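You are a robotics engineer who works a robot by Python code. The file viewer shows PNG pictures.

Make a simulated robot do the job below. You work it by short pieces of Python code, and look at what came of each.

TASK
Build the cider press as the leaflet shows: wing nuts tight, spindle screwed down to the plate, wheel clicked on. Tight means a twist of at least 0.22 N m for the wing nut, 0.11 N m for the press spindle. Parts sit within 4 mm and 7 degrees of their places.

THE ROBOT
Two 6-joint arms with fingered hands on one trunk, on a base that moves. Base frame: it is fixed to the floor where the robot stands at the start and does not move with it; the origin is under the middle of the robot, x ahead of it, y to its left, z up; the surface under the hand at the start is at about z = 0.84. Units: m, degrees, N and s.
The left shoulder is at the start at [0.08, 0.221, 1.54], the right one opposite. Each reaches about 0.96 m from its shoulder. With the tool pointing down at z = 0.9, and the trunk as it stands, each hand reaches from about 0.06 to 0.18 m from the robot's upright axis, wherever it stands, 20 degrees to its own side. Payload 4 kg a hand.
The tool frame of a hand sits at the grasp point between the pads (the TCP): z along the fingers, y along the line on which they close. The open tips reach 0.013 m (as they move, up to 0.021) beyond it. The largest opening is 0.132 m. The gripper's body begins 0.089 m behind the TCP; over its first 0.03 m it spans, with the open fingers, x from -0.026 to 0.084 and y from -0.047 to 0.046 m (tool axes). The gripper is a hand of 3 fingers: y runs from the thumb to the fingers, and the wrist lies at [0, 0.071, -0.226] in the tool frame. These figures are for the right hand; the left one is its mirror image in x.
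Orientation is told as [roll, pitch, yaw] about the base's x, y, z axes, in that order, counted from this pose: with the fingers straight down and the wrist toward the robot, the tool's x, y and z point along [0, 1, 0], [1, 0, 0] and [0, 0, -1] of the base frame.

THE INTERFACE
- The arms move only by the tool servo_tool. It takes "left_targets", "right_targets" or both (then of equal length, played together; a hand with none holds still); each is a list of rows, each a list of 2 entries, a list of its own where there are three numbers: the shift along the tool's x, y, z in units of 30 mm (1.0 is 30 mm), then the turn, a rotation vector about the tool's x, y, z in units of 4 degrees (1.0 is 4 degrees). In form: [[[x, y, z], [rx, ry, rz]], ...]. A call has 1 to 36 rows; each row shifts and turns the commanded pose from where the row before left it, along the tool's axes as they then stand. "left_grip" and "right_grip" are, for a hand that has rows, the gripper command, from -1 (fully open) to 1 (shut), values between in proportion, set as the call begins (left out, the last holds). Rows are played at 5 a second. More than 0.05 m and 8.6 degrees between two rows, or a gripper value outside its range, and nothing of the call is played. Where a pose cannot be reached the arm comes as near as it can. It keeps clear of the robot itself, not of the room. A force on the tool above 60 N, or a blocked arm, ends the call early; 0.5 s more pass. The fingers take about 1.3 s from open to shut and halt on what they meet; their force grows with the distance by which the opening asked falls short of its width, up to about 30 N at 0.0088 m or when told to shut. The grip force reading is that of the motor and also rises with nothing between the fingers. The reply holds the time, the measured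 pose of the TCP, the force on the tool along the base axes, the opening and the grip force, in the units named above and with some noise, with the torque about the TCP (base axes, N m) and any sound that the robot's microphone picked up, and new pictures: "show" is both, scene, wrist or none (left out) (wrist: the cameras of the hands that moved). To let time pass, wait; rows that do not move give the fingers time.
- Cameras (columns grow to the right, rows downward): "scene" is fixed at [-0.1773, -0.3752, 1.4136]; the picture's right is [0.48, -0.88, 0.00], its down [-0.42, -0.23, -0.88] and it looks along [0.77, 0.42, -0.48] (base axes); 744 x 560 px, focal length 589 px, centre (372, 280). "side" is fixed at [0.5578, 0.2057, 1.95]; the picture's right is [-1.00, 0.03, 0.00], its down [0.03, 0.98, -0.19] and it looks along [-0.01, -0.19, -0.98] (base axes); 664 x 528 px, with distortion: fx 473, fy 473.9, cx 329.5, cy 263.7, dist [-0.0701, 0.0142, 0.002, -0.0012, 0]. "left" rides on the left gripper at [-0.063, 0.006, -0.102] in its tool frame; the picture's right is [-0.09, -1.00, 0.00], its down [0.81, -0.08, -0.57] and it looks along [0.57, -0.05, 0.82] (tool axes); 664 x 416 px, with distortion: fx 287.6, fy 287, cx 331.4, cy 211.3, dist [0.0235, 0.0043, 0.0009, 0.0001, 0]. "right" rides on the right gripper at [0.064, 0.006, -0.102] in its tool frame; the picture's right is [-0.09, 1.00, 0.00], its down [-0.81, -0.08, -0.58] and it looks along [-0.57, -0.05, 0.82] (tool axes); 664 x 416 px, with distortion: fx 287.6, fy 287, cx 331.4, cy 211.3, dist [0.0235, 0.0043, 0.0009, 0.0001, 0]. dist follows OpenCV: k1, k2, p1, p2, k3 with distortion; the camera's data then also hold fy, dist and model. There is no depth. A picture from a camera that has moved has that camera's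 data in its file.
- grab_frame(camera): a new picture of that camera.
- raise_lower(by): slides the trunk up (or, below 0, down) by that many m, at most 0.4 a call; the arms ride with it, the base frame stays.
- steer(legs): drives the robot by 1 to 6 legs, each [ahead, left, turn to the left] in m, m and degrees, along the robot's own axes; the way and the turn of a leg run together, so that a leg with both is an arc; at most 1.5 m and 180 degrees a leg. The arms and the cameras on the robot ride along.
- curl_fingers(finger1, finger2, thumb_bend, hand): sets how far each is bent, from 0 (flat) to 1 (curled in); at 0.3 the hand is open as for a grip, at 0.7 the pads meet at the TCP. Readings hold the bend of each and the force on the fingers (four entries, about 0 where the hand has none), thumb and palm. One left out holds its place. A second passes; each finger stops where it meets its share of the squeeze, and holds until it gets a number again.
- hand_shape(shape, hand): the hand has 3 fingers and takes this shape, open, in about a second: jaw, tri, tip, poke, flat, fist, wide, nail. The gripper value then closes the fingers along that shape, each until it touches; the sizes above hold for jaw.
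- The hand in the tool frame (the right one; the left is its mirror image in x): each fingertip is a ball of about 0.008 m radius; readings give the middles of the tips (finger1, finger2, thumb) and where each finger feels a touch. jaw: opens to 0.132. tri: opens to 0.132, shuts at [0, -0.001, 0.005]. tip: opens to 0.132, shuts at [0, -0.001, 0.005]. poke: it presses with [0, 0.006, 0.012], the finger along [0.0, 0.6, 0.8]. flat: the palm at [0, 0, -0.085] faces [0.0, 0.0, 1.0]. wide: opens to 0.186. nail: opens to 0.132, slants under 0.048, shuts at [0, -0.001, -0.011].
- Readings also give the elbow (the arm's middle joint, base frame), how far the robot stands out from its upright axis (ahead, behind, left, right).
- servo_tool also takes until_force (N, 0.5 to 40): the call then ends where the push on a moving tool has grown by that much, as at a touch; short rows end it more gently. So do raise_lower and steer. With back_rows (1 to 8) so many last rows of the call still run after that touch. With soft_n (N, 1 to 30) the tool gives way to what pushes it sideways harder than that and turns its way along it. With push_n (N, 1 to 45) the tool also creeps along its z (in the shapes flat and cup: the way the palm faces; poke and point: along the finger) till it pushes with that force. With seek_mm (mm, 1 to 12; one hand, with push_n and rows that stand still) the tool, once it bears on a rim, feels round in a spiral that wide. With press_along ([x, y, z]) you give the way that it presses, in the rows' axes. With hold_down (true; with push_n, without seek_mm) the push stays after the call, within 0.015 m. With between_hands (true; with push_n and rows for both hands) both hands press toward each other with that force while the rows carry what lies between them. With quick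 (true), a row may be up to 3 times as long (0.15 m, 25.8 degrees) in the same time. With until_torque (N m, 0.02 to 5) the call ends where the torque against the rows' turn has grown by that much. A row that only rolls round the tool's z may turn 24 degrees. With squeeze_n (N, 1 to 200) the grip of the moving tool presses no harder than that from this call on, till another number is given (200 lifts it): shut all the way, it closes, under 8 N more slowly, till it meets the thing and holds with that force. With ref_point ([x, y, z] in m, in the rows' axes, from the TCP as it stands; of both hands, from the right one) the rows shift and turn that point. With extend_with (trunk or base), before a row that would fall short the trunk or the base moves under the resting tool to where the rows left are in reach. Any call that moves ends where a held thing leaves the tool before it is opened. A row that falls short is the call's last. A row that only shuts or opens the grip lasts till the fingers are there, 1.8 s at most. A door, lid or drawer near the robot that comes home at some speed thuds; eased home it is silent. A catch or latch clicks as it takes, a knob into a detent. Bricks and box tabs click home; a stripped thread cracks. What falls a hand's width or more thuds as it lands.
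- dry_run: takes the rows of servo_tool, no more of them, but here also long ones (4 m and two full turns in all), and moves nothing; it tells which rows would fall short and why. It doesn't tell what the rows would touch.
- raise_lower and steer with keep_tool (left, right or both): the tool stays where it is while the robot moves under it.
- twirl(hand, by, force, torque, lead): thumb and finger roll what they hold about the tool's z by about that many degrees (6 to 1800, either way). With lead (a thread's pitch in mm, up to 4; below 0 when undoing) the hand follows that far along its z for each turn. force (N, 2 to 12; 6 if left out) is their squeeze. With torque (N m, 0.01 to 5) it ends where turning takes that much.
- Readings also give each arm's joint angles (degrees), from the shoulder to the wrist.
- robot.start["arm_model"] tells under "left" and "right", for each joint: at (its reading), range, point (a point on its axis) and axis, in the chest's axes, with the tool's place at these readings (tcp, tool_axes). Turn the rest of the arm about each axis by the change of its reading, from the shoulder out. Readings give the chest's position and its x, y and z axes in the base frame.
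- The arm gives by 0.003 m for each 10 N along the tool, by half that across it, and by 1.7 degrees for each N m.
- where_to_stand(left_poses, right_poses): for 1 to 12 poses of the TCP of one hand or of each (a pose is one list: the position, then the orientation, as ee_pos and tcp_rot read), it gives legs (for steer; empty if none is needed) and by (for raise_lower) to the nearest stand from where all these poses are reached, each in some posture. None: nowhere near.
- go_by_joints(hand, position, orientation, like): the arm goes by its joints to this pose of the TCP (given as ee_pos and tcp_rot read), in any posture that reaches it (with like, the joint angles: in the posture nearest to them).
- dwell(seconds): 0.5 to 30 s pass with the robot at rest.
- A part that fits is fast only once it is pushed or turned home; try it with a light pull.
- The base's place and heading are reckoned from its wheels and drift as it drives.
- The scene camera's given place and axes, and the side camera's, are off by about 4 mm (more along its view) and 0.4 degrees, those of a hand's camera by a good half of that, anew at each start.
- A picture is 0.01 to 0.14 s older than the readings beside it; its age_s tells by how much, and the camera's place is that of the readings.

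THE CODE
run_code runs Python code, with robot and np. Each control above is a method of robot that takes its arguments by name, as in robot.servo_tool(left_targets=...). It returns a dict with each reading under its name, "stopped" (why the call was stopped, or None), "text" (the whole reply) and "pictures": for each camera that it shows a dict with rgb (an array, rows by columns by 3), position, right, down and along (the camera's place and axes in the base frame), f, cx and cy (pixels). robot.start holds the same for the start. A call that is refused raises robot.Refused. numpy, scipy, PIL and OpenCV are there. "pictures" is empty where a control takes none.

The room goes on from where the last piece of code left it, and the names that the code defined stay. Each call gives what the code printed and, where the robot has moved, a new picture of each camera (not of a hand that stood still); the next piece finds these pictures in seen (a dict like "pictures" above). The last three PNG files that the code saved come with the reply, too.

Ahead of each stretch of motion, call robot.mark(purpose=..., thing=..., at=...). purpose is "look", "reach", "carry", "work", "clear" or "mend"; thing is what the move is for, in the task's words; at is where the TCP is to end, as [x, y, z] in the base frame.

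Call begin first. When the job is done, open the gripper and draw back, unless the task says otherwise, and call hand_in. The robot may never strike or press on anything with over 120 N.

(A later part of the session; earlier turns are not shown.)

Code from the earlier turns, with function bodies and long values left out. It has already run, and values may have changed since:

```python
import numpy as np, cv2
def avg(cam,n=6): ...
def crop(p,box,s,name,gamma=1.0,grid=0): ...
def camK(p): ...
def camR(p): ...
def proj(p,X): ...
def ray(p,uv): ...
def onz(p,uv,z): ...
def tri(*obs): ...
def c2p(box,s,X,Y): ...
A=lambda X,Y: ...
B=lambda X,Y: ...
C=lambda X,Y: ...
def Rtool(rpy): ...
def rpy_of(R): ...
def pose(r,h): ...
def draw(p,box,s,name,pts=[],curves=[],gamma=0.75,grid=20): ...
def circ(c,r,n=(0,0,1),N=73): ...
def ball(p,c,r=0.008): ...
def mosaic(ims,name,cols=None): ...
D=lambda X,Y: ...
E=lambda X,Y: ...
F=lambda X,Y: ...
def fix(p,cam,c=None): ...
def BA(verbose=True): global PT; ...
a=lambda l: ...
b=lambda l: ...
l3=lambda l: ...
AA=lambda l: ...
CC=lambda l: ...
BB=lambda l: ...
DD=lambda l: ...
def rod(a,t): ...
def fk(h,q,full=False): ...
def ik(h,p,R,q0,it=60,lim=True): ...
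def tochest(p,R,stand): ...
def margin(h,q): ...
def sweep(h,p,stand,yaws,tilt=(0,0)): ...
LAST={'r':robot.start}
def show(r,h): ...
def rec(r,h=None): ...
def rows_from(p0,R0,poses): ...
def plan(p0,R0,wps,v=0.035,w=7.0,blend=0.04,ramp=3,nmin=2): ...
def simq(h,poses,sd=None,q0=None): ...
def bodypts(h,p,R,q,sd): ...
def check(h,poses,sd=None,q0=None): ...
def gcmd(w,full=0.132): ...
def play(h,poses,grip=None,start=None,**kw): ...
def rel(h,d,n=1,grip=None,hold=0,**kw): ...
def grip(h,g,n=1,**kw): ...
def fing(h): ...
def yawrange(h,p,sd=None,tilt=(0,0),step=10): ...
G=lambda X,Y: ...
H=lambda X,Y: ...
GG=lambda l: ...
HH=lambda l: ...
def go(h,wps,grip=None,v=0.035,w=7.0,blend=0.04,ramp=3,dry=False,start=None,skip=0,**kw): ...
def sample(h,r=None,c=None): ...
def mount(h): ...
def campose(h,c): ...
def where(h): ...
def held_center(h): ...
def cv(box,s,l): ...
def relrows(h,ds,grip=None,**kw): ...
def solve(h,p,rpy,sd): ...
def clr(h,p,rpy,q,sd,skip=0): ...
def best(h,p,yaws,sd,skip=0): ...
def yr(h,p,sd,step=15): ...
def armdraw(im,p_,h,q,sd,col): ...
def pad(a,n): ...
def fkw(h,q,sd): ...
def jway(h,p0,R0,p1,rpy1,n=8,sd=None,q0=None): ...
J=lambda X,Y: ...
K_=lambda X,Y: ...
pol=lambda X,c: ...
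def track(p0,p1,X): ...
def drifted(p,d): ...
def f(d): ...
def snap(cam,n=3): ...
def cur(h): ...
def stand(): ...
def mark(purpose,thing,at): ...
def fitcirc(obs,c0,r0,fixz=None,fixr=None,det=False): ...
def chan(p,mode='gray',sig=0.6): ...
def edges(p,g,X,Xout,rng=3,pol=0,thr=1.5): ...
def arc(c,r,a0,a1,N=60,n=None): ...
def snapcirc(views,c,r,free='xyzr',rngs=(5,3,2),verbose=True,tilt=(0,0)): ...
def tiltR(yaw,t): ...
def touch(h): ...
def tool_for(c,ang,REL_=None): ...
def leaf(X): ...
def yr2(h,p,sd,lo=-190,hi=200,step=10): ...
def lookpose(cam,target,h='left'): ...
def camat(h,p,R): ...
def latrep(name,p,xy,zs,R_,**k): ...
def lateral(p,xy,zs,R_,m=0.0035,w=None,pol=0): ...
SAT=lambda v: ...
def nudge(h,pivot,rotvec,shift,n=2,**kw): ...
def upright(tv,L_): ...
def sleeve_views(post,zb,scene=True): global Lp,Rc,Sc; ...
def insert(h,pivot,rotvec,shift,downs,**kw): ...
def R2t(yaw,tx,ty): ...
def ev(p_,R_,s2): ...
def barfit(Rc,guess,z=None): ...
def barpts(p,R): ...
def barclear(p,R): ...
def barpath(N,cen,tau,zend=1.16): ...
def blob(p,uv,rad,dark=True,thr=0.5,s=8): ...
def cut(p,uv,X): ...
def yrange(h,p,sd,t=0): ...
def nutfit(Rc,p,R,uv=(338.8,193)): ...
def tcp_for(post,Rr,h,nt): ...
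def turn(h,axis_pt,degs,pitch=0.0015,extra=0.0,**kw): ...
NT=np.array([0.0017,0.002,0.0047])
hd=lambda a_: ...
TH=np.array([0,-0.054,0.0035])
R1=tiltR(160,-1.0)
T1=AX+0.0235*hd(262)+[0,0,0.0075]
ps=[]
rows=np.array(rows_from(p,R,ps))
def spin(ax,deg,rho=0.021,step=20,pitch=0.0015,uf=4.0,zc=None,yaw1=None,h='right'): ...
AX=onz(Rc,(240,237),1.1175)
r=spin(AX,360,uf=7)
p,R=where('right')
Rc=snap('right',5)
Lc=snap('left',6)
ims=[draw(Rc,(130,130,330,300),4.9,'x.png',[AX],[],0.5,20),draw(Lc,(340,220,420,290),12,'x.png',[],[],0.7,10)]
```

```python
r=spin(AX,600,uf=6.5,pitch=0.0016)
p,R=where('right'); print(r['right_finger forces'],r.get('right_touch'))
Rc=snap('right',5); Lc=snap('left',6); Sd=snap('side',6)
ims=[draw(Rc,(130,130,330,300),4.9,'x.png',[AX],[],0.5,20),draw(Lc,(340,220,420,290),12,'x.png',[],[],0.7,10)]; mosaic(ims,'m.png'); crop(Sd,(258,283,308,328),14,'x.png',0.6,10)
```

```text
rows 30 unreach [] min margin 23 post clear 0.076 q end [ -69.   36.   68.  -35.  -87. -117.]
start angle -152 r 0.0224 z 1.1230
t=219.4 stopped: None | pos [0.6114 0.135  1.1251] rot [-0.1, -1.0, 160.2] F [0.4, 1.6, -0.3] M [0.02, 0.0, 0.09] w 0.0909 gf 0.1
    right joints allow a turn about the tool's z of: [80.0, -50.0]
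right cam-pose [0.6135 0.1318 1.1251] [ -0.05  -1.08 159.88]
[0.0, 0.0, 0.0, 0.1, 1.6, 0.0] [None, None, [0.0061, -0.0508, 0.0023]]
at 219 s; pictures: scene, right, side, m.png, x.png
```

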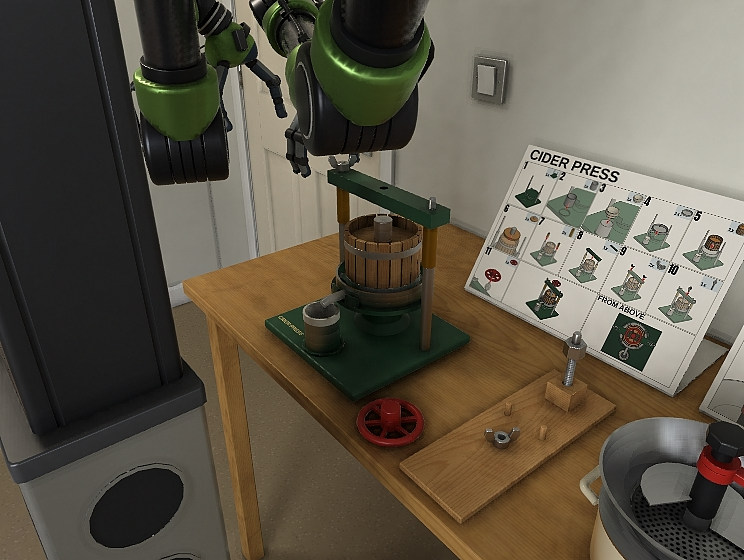

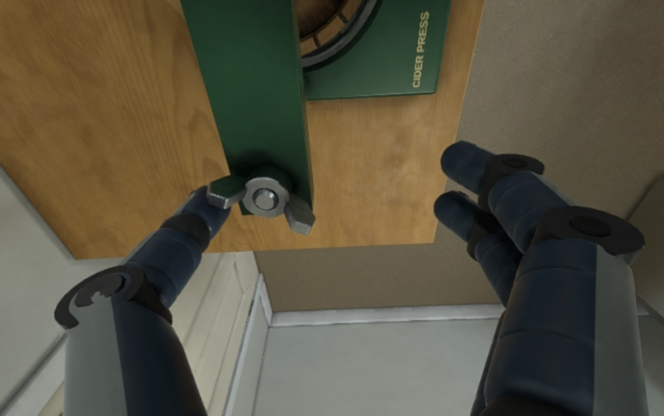

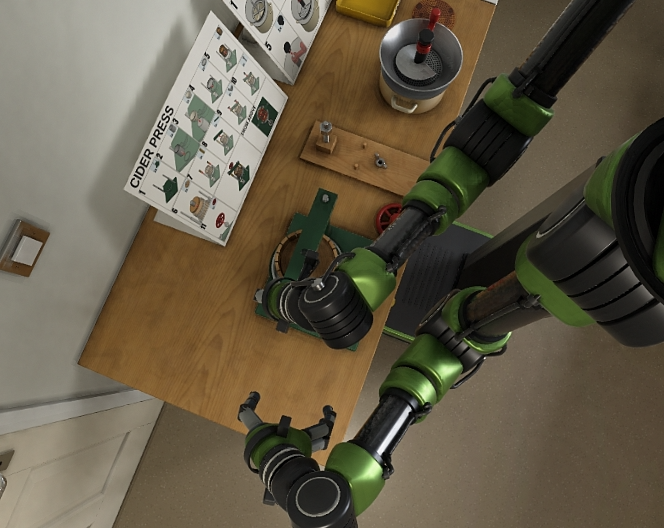

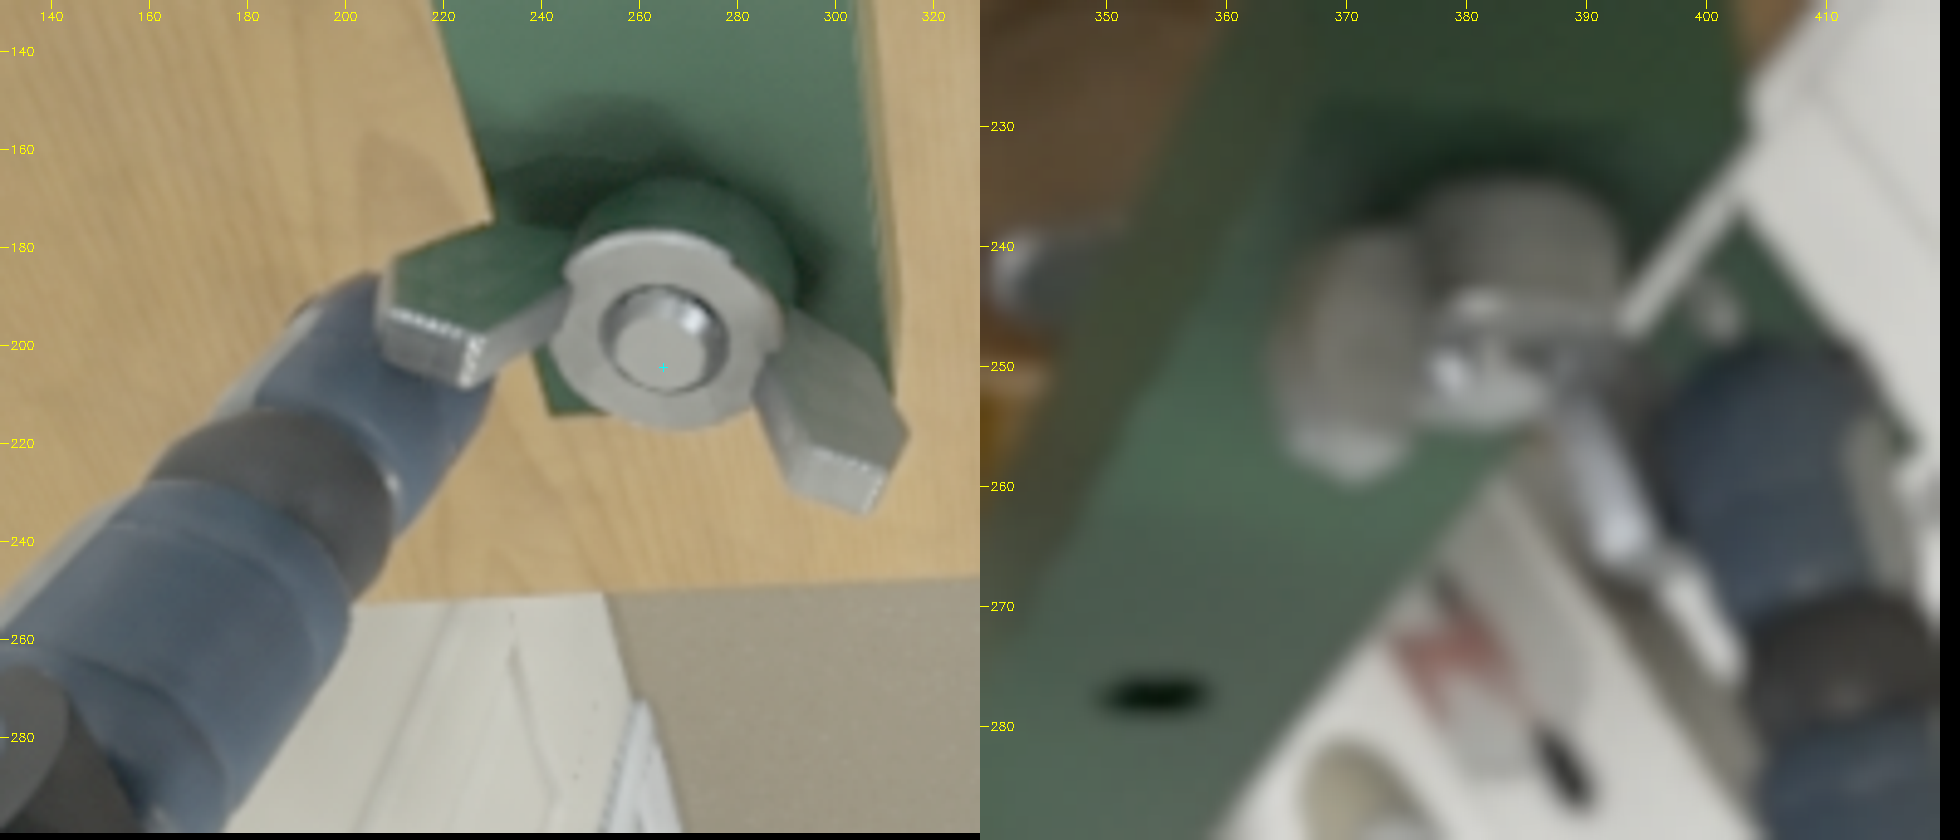

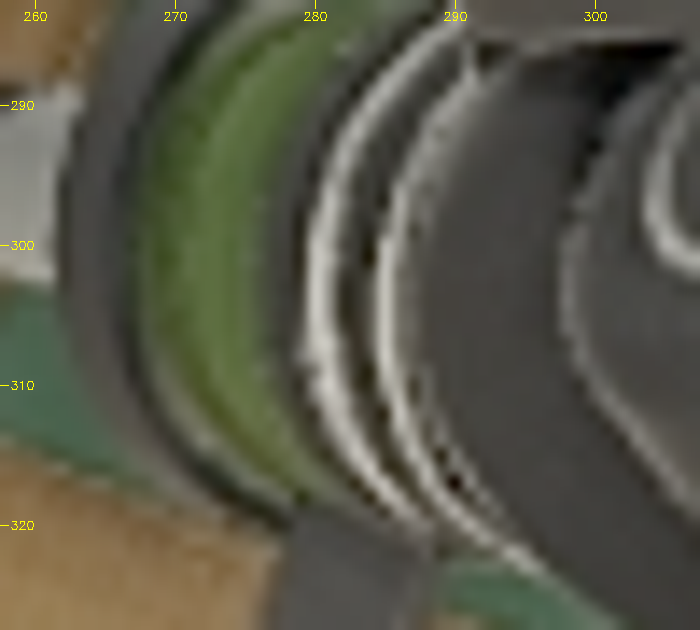

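```python
AX=onz(Rc,(264.5,201.5),1.1175); print(AX)
r=spin(AX,560,uf=6.0,pitch=0.001)
p,R=where('right'); print(r['right_finger forces'],r.get('right_touch'))
Rc=snap('right',5); Lc=snap('left',6); Sd=snap('side',6)
ims=[draw(Rc,(130,130,330,300),4.9,'x.png',[AX],[],0.5,20),draw(Lc,(340,220,420,290),12,'x.png',[],[],0.7,10)]; mosaic(ims,'m.png'); crop(Sd,(258,283,308,328),14,'x.png',0.6,10)
```

```text
[0.6427 0.1223 1.1175]
rows 28 unreach [] min margin 24 post clear 0.076 q end [ -73.   35.   70.  -36.  -90. -115.]
start angle -25 r 0.0227 z 1.1205
t=226.8 stopped: stopped in row 24 (right hand): the force on the tool changed by as much as was asked; the commanded pose now lies on the row's line, as far along as the tool got | pos [0.5852 0.123  1.1232] rot [0.0, -0.9, 160.1] F [5.8, -1.1, -0.3] M [0.04, -0.04, 0.05] w 0.0895 gf 0.1
    right joints allow a turn about the tool's z of: [50.0, -50.0] / stopped in row 24 (right hand): the force on the tool changed by as much as was asked; the commanded pose now lies on the row's line, as far along as the tool got
right cam-pose [0.5879 0.1215 1.1236] [ -0.04  -0.95 159.67]
[0.0, 0.0, 0.1, 0.0, 5.2, 0.0] [None, None, [-0.0017, -0.0473, 0.0039]]
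at 227 s; pictures: scene, right, side, m.png, x.png
```

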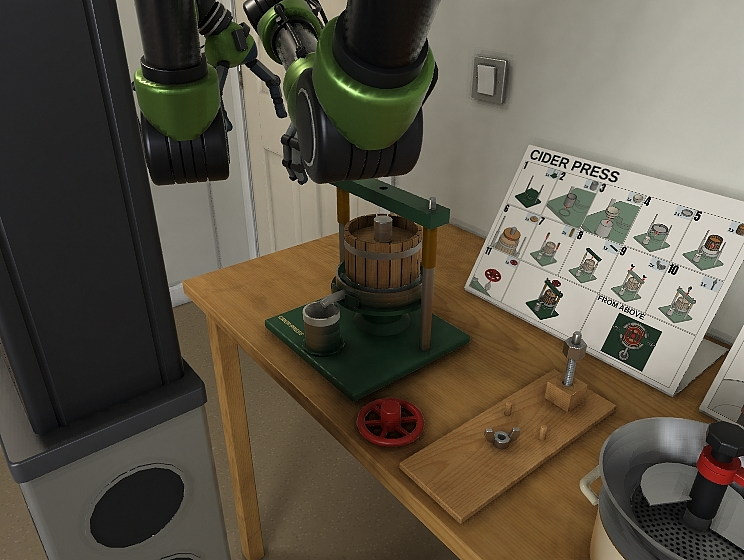

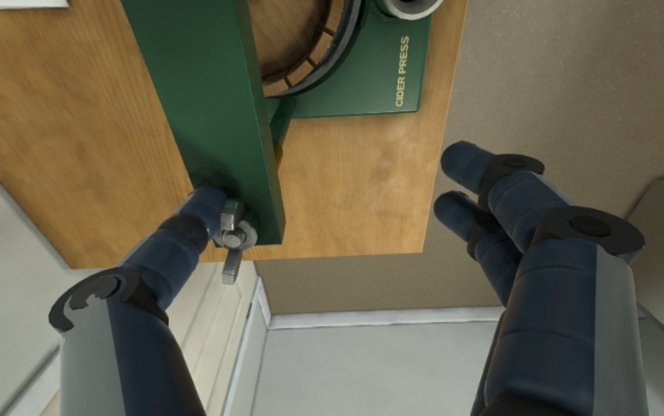

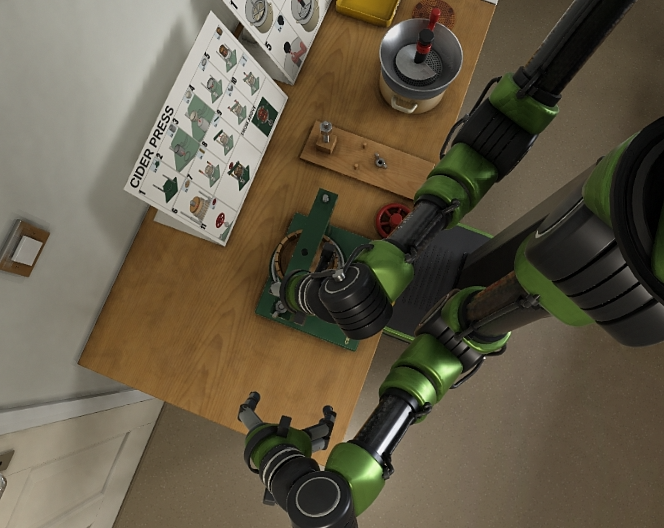

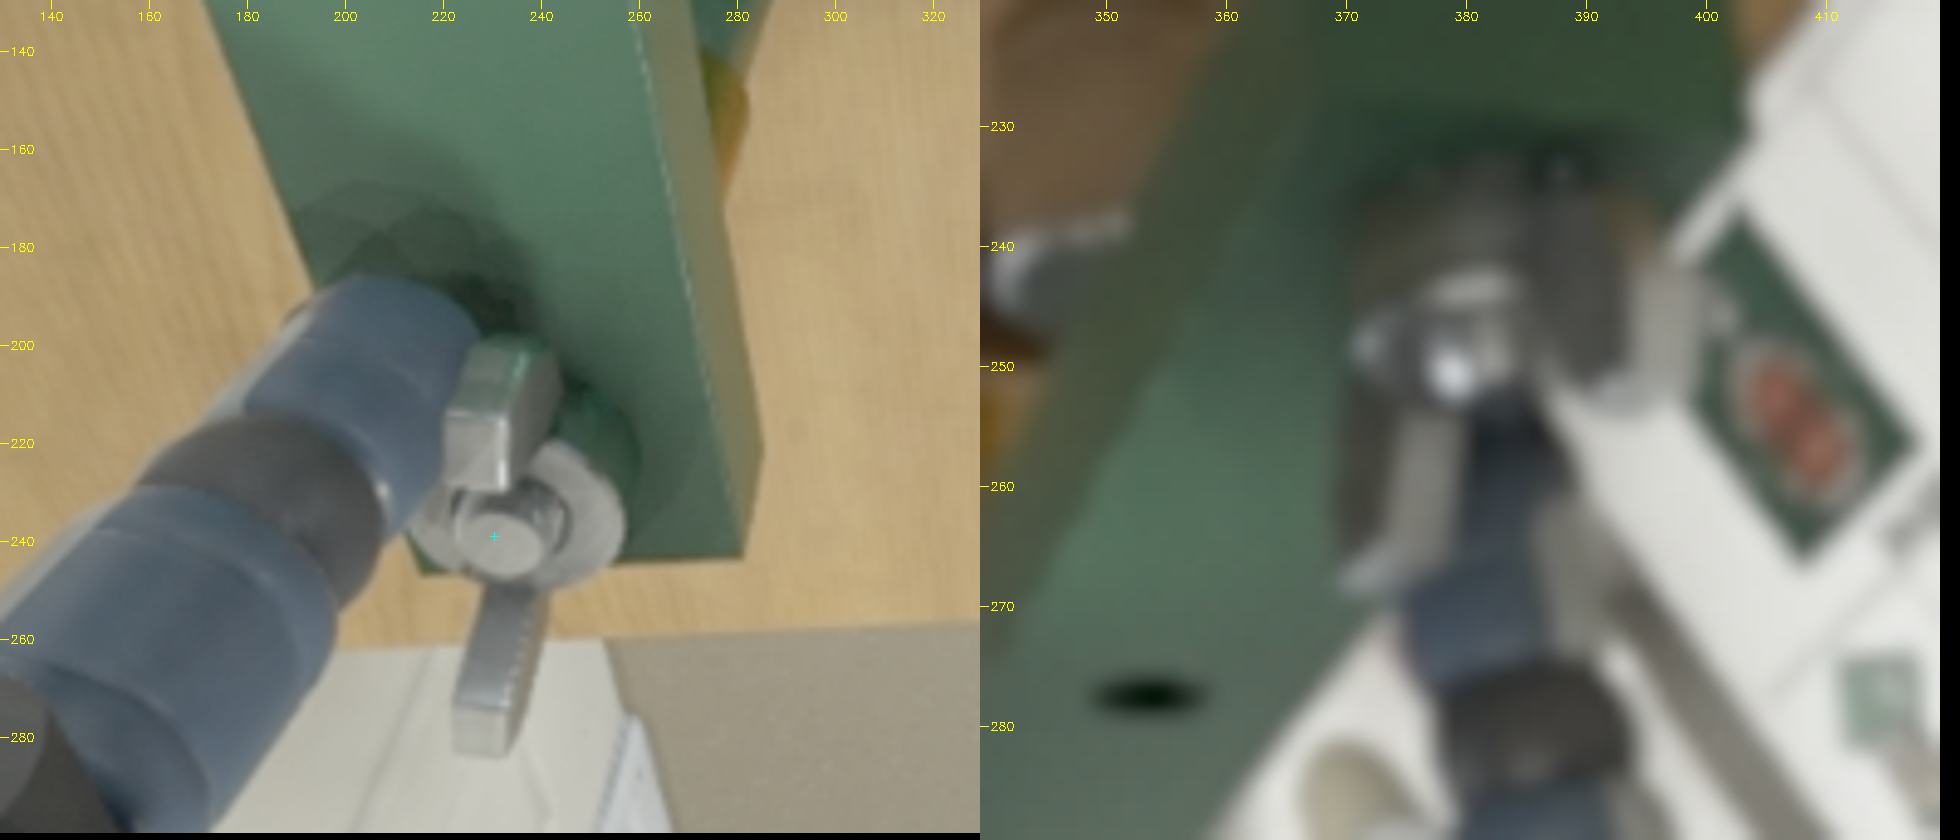

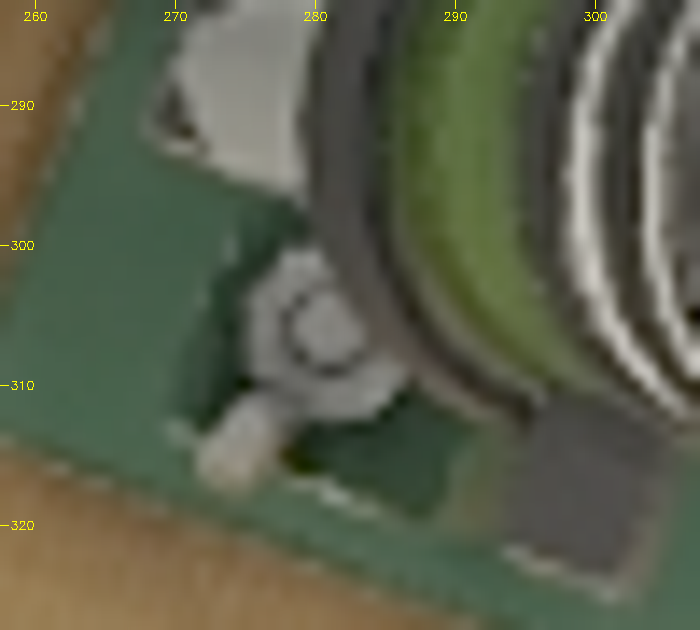

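```python
p,R=cur('right')
AX=onz(Rc,(232,240.7),1.1175); wa=onz(Rc,(226.5,221.5),1.1255); wb=onz(Rc,(227.3,278.5),1.1255); wh=np.degrees(np.arctan2(*(wb-wa)[[1,0]])); print(AX,wh,(wa+wb)/2)
# the frame bends a little under the thumb's push, so lean on the unloaded estimates too
AXm=np.array([0.6433,0.1226,1.112]); yaw=wh+90+4
Rg=tiltR(yaw,-1.1); tg=np.r_[AXm[:2],1.1174]-(Rg@[0.0017,0.002,0.0047])*[1,1,0]; print(tg)
mark('reach','wing nut',tg)
r=go('right',[(p+[0.012,-0.001,-0.001],None),(tg,Rg)],v=0.02,blend=0.01,ramp=2)
p,R=where('right'); Rc=snap('right',4); draw(Rc,(270,130,410,270),6,'rc.png',[p+R@[0.0017,0.002,0.0047]],[arc(p+R@[0.0017,0.002,0.0047],0.011,0,360,40)],0.6,20);
```

```text
[0.6428 0.1236 1.1175] 53.619291393692286 [0.643  0.1235 1.1255]
[0.646  0.1229 1.1174]
rows 5 unreach [] min margin 26 post clear 0.066 q end [ -66.   42.   57.  -37.  -88. -107.]
t=228.5 stopped: None | pos [0.6409 0.1238 1.1172] rot [0.0, -1.0, 147.9] F [-0.2, 0.4, -0.3] M [0.0, 0.02, 0.0] w 0.0893 gf 0.1
    right joints allow a turn about the tool's z of: [50.0, -60.0]
right cam-pose [0.6416 0.1207 1.1185] [  0.09  -0.99 147.69]
at 228 s; pictures: scene, right, side, rc.png
```

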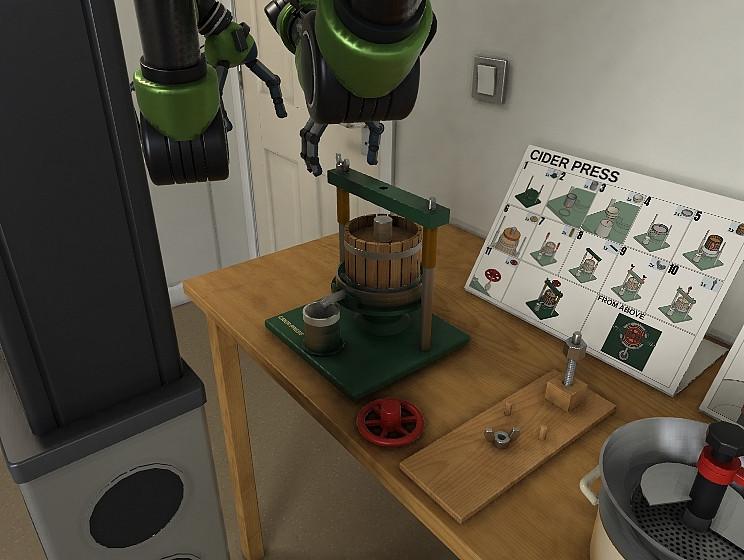

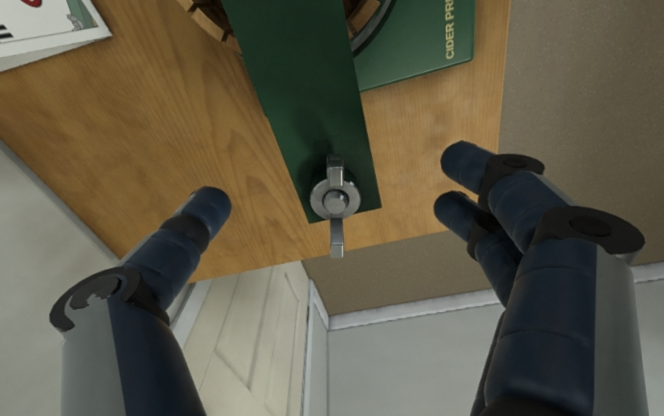

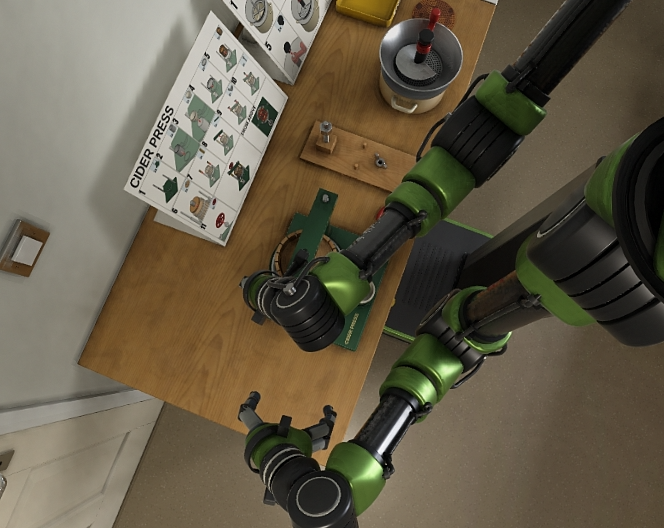

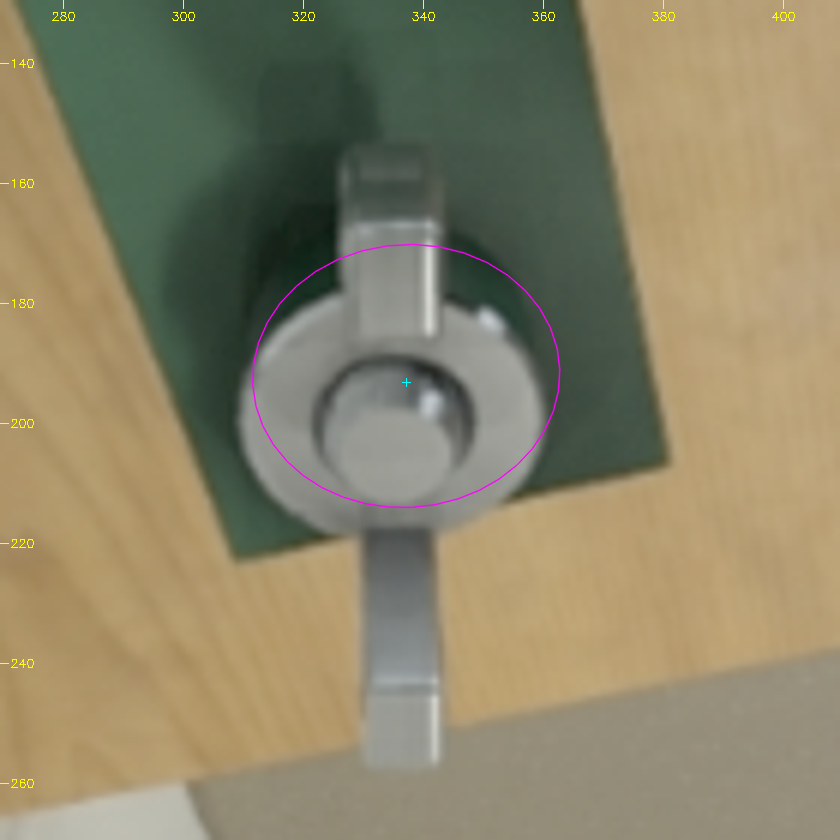

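```python
p,R=cur('right'); X=nutfit(Rc,p,R,(334.8,199.8)); d=X-(p+R@[0.0017,0.002,0.0047]); d[2]=-0.0002; print(d)
r=relrows('right',[d,[0,0,0],[0,0,0],[0,0,0],[0,0,0]],1,squeeze_n=30)
p,R=where('right'); print(r['right_finger forces'],r.get('right_touch'),r['right_fingertips'],r.get('right_mean force'))
Rc=snap('right',4); draw(Rc,(270,130,410,270),6,'rc.png',[p+R@[0.0017,0.002,0.0047]],[arc(p+R@[0.0017,0.002,0.0047],0.011,0,360,40)],0.6,20);
```

```text
[ 0.0028  0.002  -0.0002]
t=230.1 stopped: None | pos [0.644  0.1251 1.1181] rot [0.1, -1.0, 147.8] F [-1.2, -0.6, -0.1] M [-0.04, -0.01, -0.02] w 0.0471 gf 0.1
    right joints allow a turn about the tool's z of: [50.0, -60.0]
right cam-pose [0.6456 0.1235 1.1164] [  0.13  -1.08 147.52]
[0.0, 0.1, 0.0, 0.0, 0.0, 0.1] None [[0.0124, 0.0328, 0.005], [-0.012, 0.0326, 0.0047], [-0.0001, -0.032, 0.0042]] [0.06, 0.2, -0.03]
at 231 s; pictures: scene, right, side, rc.png
```

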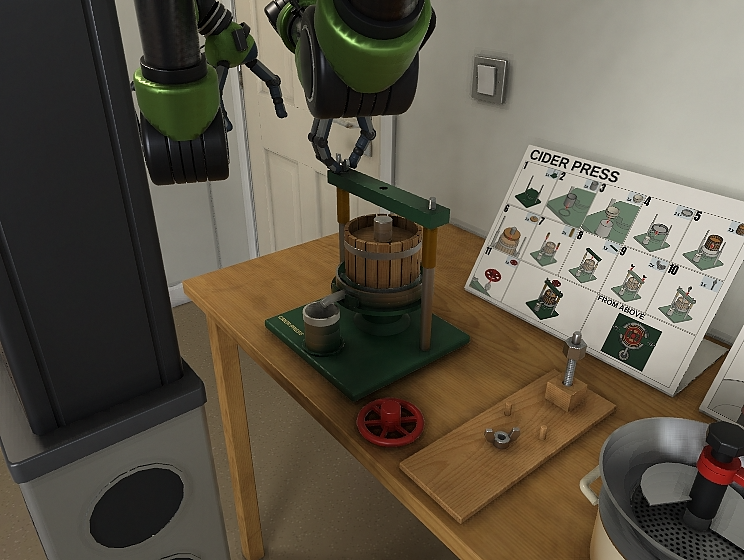

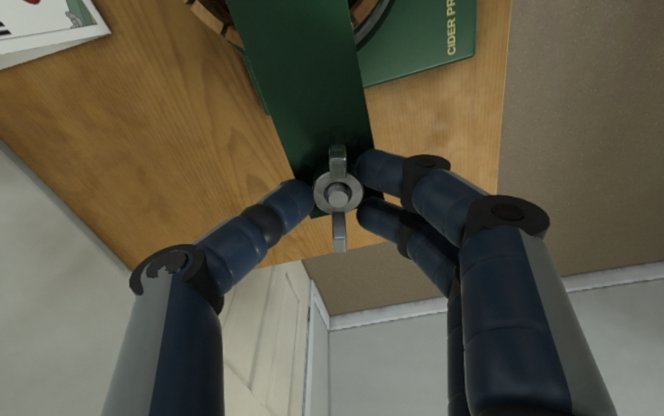

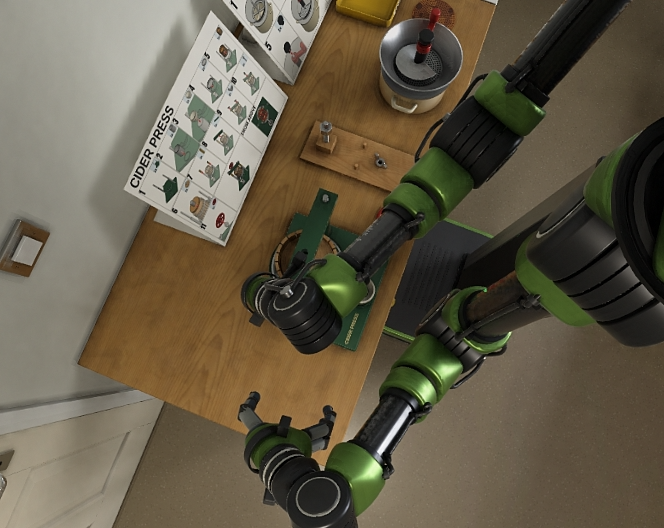

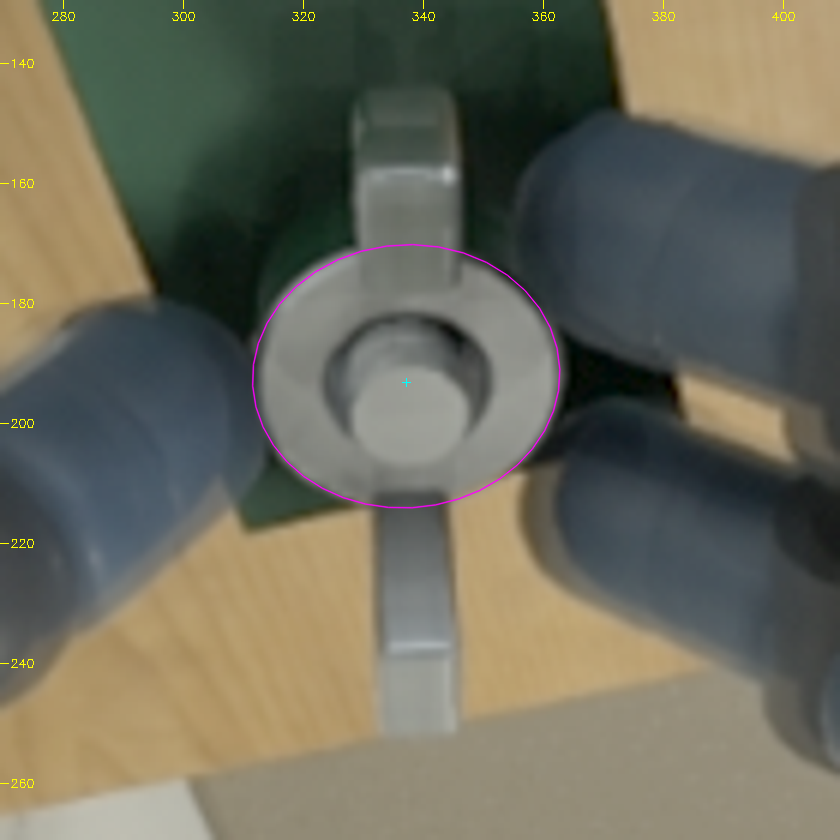

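```python
r=grip('right',1,squeeze_n=30)
p,R=where('right'); print(r['right_finger forces'],r.get('right_touch'),r['right_fingertips'],r.get('right_mean force'))
Rc=snap('right',4); draw(Rc,(270,130,410,270),6,'rc.png',[p+R@[0.0017,0.002,0.0047]],[arc(p+R@[0.0017,0.002,0.0047],0.011,0,360,40)],0.6,20);
```

```text
t=232.0 stopped: None | pos [0.6449 0.1262 1.1152] rot [0.2, -1.2, 147.9] F [2.7, 0.5, 0.0] M [-0.02, 0.04, 0.04] w 0.0134 gf 26.3
    right joints allow a turn about the tool's z of: [50.0, -60.0]
right cam-pose [0.6468 0.124  1.1164] [  0.12  -1.26 147.48]
[11.8, 7.9, 0.0, 0.0, 19.9, 0.0] [[0.01, 0.0111, 0.0051], [-0.0091, 0.0073, 0.0037], [0.0022, -0.0067, 0.003]] [[0.0126, 0.0156, 0.0048], [-0.0118, 0.0103, 0.0038], [0.0001, -0.0132, 0.0033]] [1.2, 0.59, 0.18]
at 232 s; pictures: scene, right, side, rc.png
```

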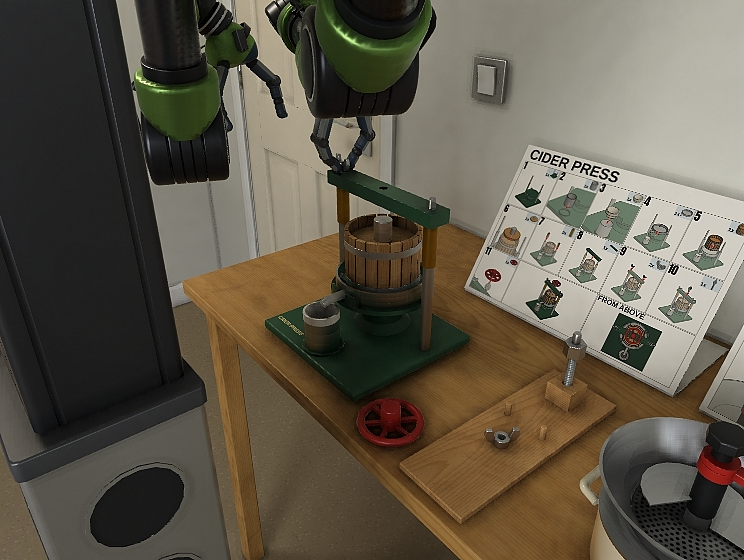

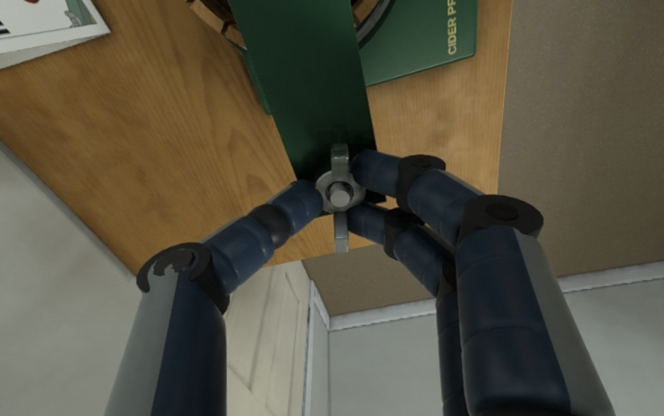

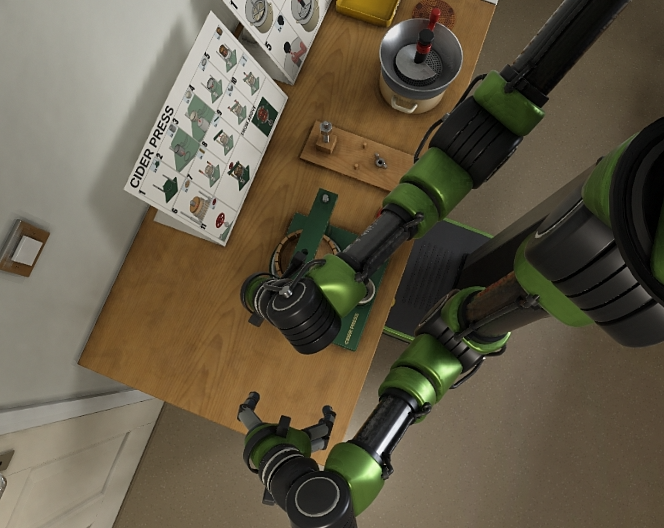

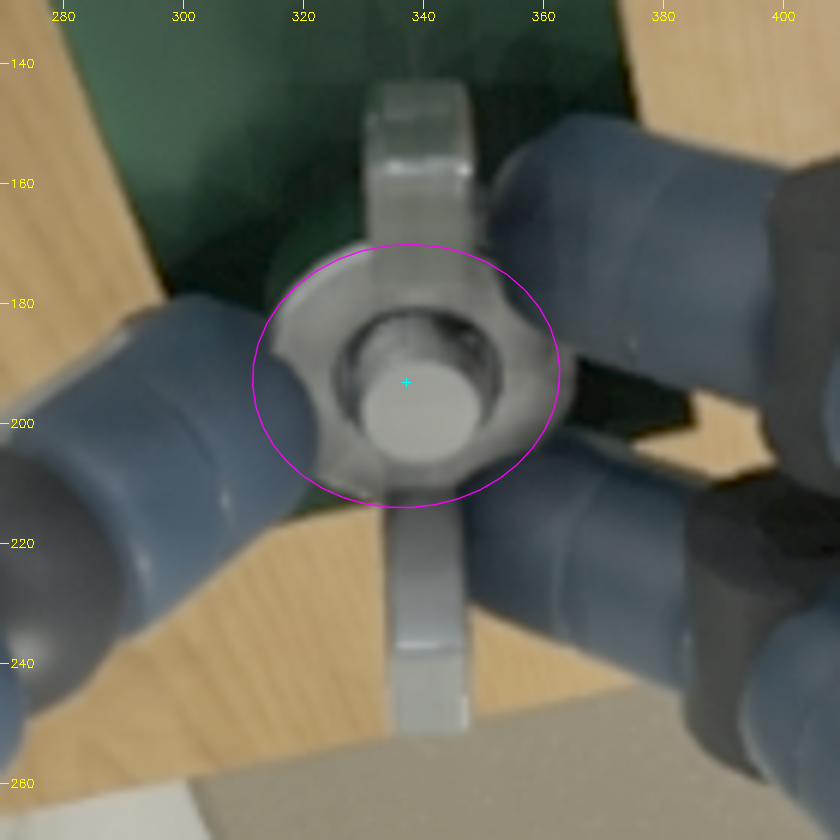

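```python
p,R=cur('right'); X=nutfit(Rc,p,R,(339,192.5)); print(R.T@(X-p))
mark('work','wing nut',p)
r=turn('right',X,[2.0]*21,until_torque=0.29)
p,R=where('right'); print(r['right_finger forces'],r.get('right_touch'),r['right_fingertips'],r.get('sound'))
Rc=snap('right',4); crop(Rc,(270,130,410,270),6,'rc.png',0.6,20)
wa=onz(Rc,(339.3,157),1.1255); print([k for k in r.keys() if 'right' not in k and 'left' not in k])
```

```text
[0.002  0.0028 0.0047]
rows 21 unreach [] min margin 11 post clear 0.064 q end [ -66.   55.   31.  -35. -104.  -66.]
t=238.1 stopped: stopped in row 12 (right hand): the torque grew by the amount asked; the commanded pose is now the measured one | pos [0.6455 0.1242 1.1166] rot [0.2, -1.3, 126.4] F [2.2, 2.1, 0.0] M [0.01, 0.03, 0.23] w 0.0133 gf 30.2
    right joints allow a turn about the tool's z of: [30.0, -80.0] / stopped in row 12 (right hand): the torque grew by the amount asked; the commanded pose is now the measured one
right cam-pose [0.6463 0.1227 1.1155] [  0.17  -1.32 126.  ]
[18.2, 11.3, 0.0, 0.0, 30.6, 0.0] [[0.0106, 0.0109, 0.0038], [-0.0119, 0.0056, 0.0037], [0.0026, -0.0081, 0.0027]] [[0.0126, 0.0156, 0.0048], [-0.0118, 0.0103, 0.0038], [0.0001, -0.0132, 0.0033]] None
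['stopped', 'text', 'clock', 'robot x, y, heading', 'stands out', 'chest position', 'chest axes', 'pictures']
at 238 s; pictures: scene, right, side, rc.png
```

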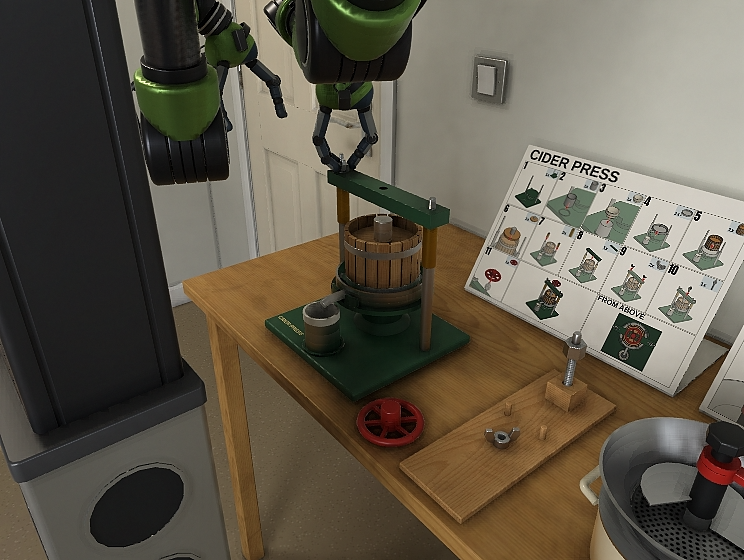

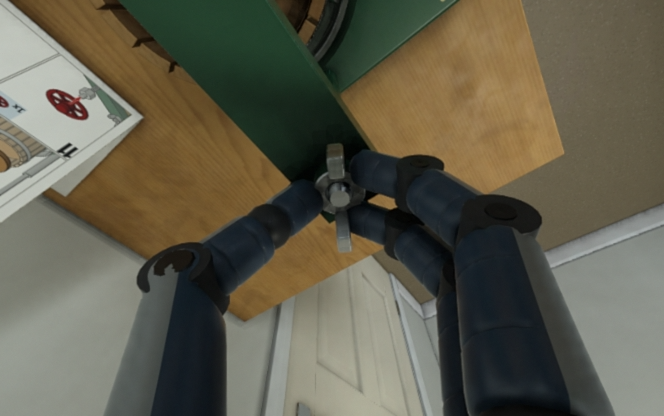

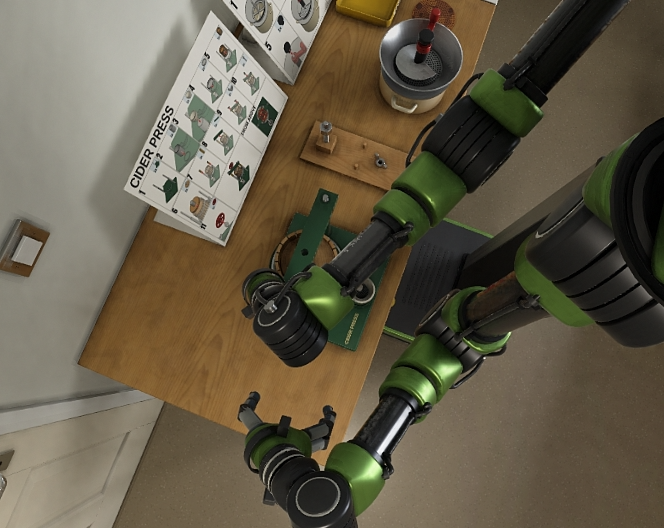

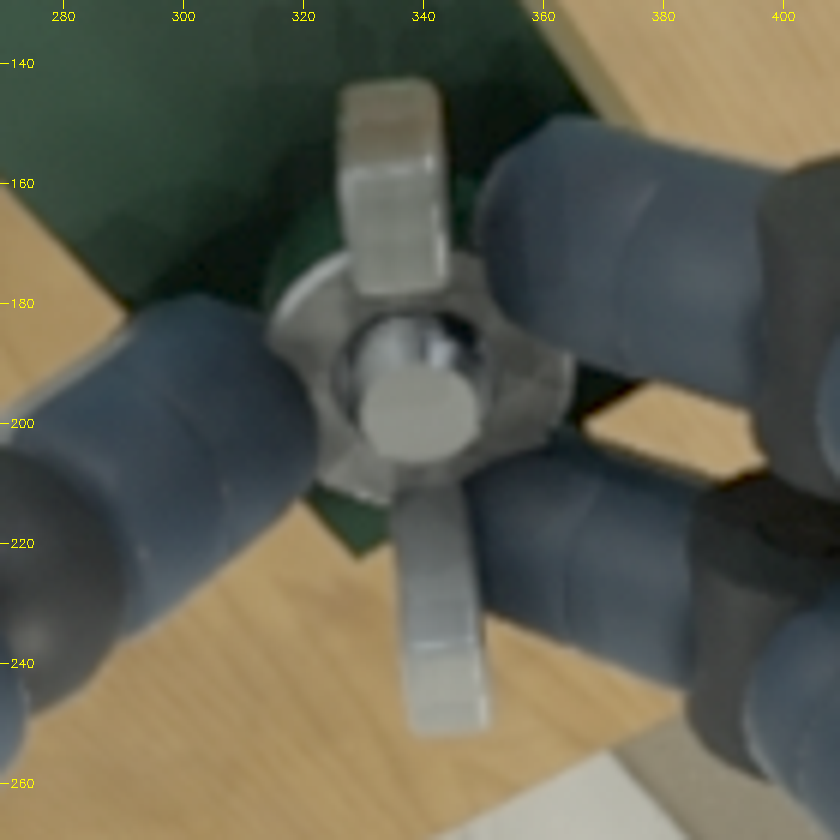

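```python
p,R=cur('right'); X=nutfit(Rc,p,R,(339,192.5))
r=turn('right',X,[2.0,2.0,2.0,1.5,0,0])
p,R=where('right'); print(r['right_finger forces'],r.get('right_touch'),r['text'][-400:])
Rc=snap('right',4); crop(Rc,(270,130,410,270),6,'rc.png',0.6,20)
```

```text
rows 6 unreach [] min margin 15 post clear 0.064 q end [ -66.   50.   41.  -38. -100.  -79.]
t=239.3 stopped: None | pos [0.6446 0.1249 1.1162] rot [0.3, -1.5, 119.2] F [2.8, -1.0, -0.1] M [0.04, 0.02, 0.37] w 0.0138 gf 30.5
    right joints allow a turn about the tool's z of: [20.0, -90.0]
right cam-pose [0.6471 0.121  1.1169] [  0.27  -1.47 118.9 ]
[18.7, 13.7, 0.0, 0.1, 32.3, 0.0] [[0.0083, 0.0099, 0.0051], [-0.0123, 0.0076, 0.0044], [0.0004, -0.0078, 0.0026]] 6, 0.0, 43.0, -37.9, -101.2, -80.1]
right_elbow: [0.3647, -0.0604, 1.3674]
right joints allow a turn about the tool's z of: [20.0, -90.0]
trunk travel left (down, up): [-0.834, 0.006]
robot x, y, heading: [0.1485, -0.0386, -22.7]
stands out: [0.447, 0.29, 0.62, 0.316]
chest position: [0.154, -0.0363, 1.5813]
chest axes: [[0.9226, -0.3857, -0.0018], [0.3857, 0.9226, -0.0025], [0.0026, 0.0016, 1.0]]
at 239 s; pictures: scene, right, side, rc.png
```

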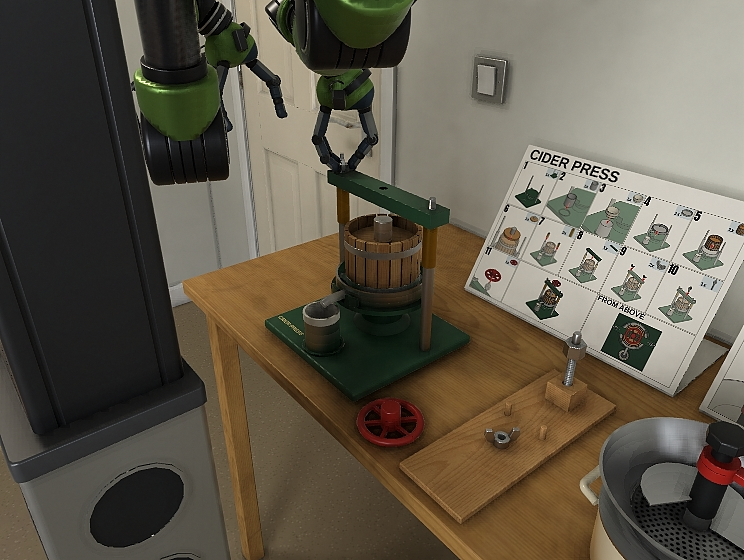

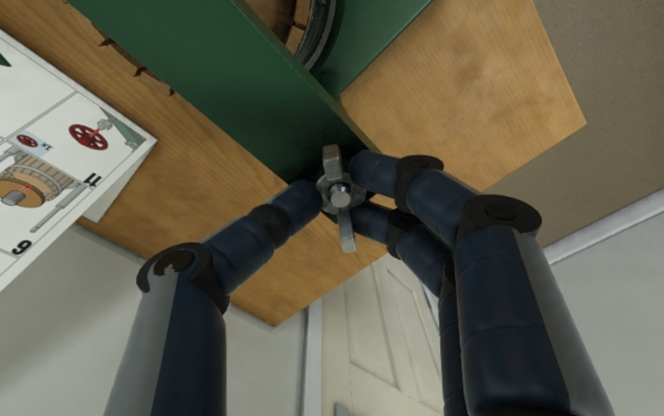

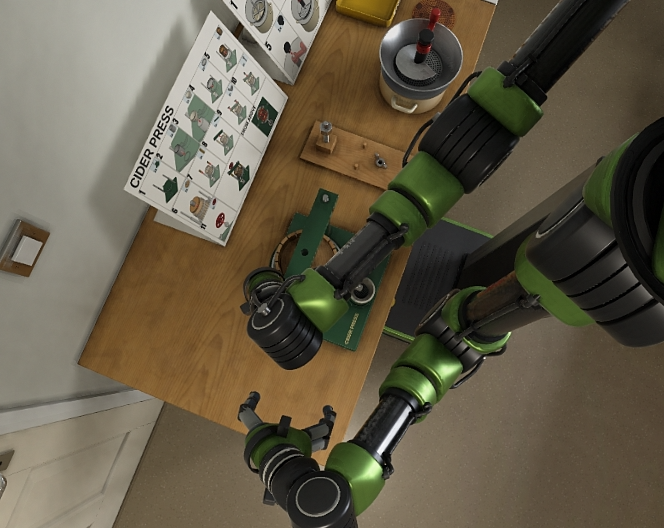

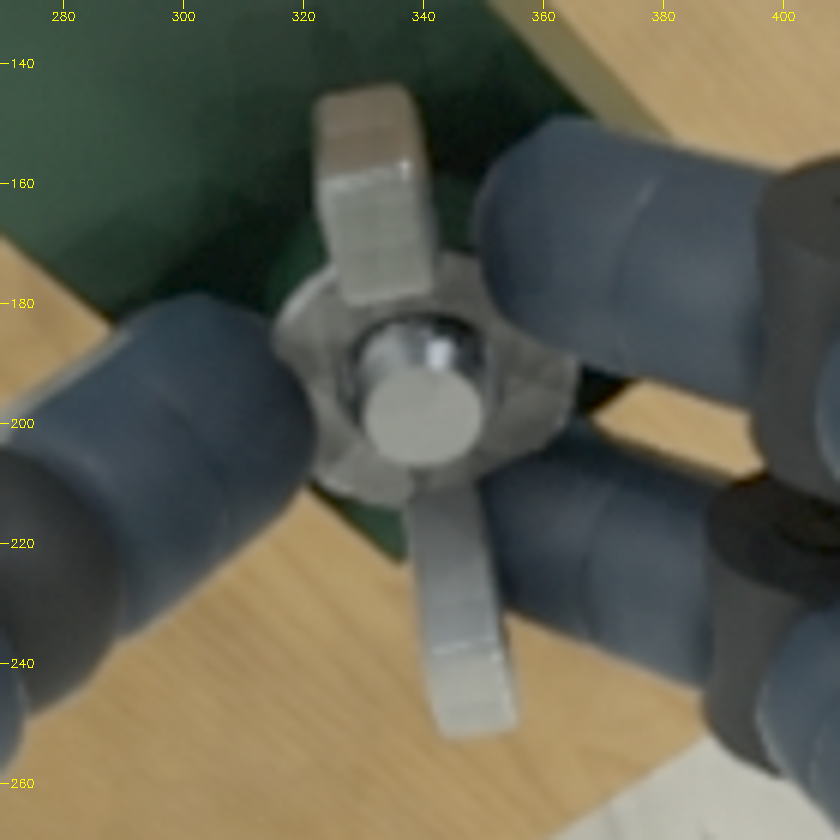

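```python
sd=stand()
def marg(X,y,t,h='right'):
    q,ok=solve(h,X,(0,0,y if abs(y)>60 or True else y),sd); 
    q,ok=ik(h,*tochest(np.array(X),tiltR(y,t),sd),q,100,False); return round(margin(h,q),1) if ok else None
for z in (0.8655,0.88,0.895):
    print(z,[(y,marg((0.4205,-0.2486,z),y,-1.1)) for y in (28,32,36,40,44,50,60)])
print([(y,marg((0.4205,-0.2486,0.8655),y,-1.1)) for y in (-140,-148,-158,-165,-170)])
print([(y,marg((0.559,-0.076,1.1165),y,-1.1)) for y in (105,110,115,120,185,190,195,200)])
print([(y,marg((0.559,-0.076,1.1165),y,-1.1)) for y in (-55,-60,-65,-70,-135,-140,-145,-150)])
print('left',yrange('left',(0.559,-0.076,1.1165),sd))
```

```text
0.8655 [(28, np.float64(1.1)), (32, np.float64(1.9)), (36, np.float64(2.7)), (40, np.float64(3.7)), (44, np.float64(4.8)), (50, np.float64(6.7)), (60, np.float64(10.3))]
0.88 [(28, np.float64(-1.4)), (32, np.float64(-0.6)), (36, np.float64(0.3)), (40, np.float64(1.3)), (44, np.float64(2.4)), (50, np.float64(4.4)), (60, np.float64(8.0))]
0.895 [(28, np.float64(-3.9)), (32, np.float64(-3.1)), (36, np.float64(-2.2)), (40, np.float64(-1.1)), (44, np.float64(0.0)), (50, np.float64(2.0)), (60, np.float64(5.8))]
[(-140, np.float64(46.6)), (-148, np.float64(43.2)), (-158, np.float64(27.4)), (-165, np.float64(14.4)), (-170, np.float64(4.1))]
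[(105, np.float64(-4.6)), (110, np.float64(-1.8)), (115, np.float64(0.9)), (120, np.float64(3.7)), (185, np.float64(12.2)), (190, np.float64(7.2)), (195, np.float64(2.1)), (200, np.float64(-3.1))]
[(-55, np.float64(-4.8)), (-60, np.float64(-2.1)), (-65, np.float64(0.7)), (-70, np.float64(3.4)), (-135, np.float64(12.8)), (-140, np.float64(7.8)), (-145, np.float64(2.6)), (-150, np.float64(-2.5))]
left [[-190, -150], [70, 130]]
at 239 s; pictures: none, as the robot has not moved
```

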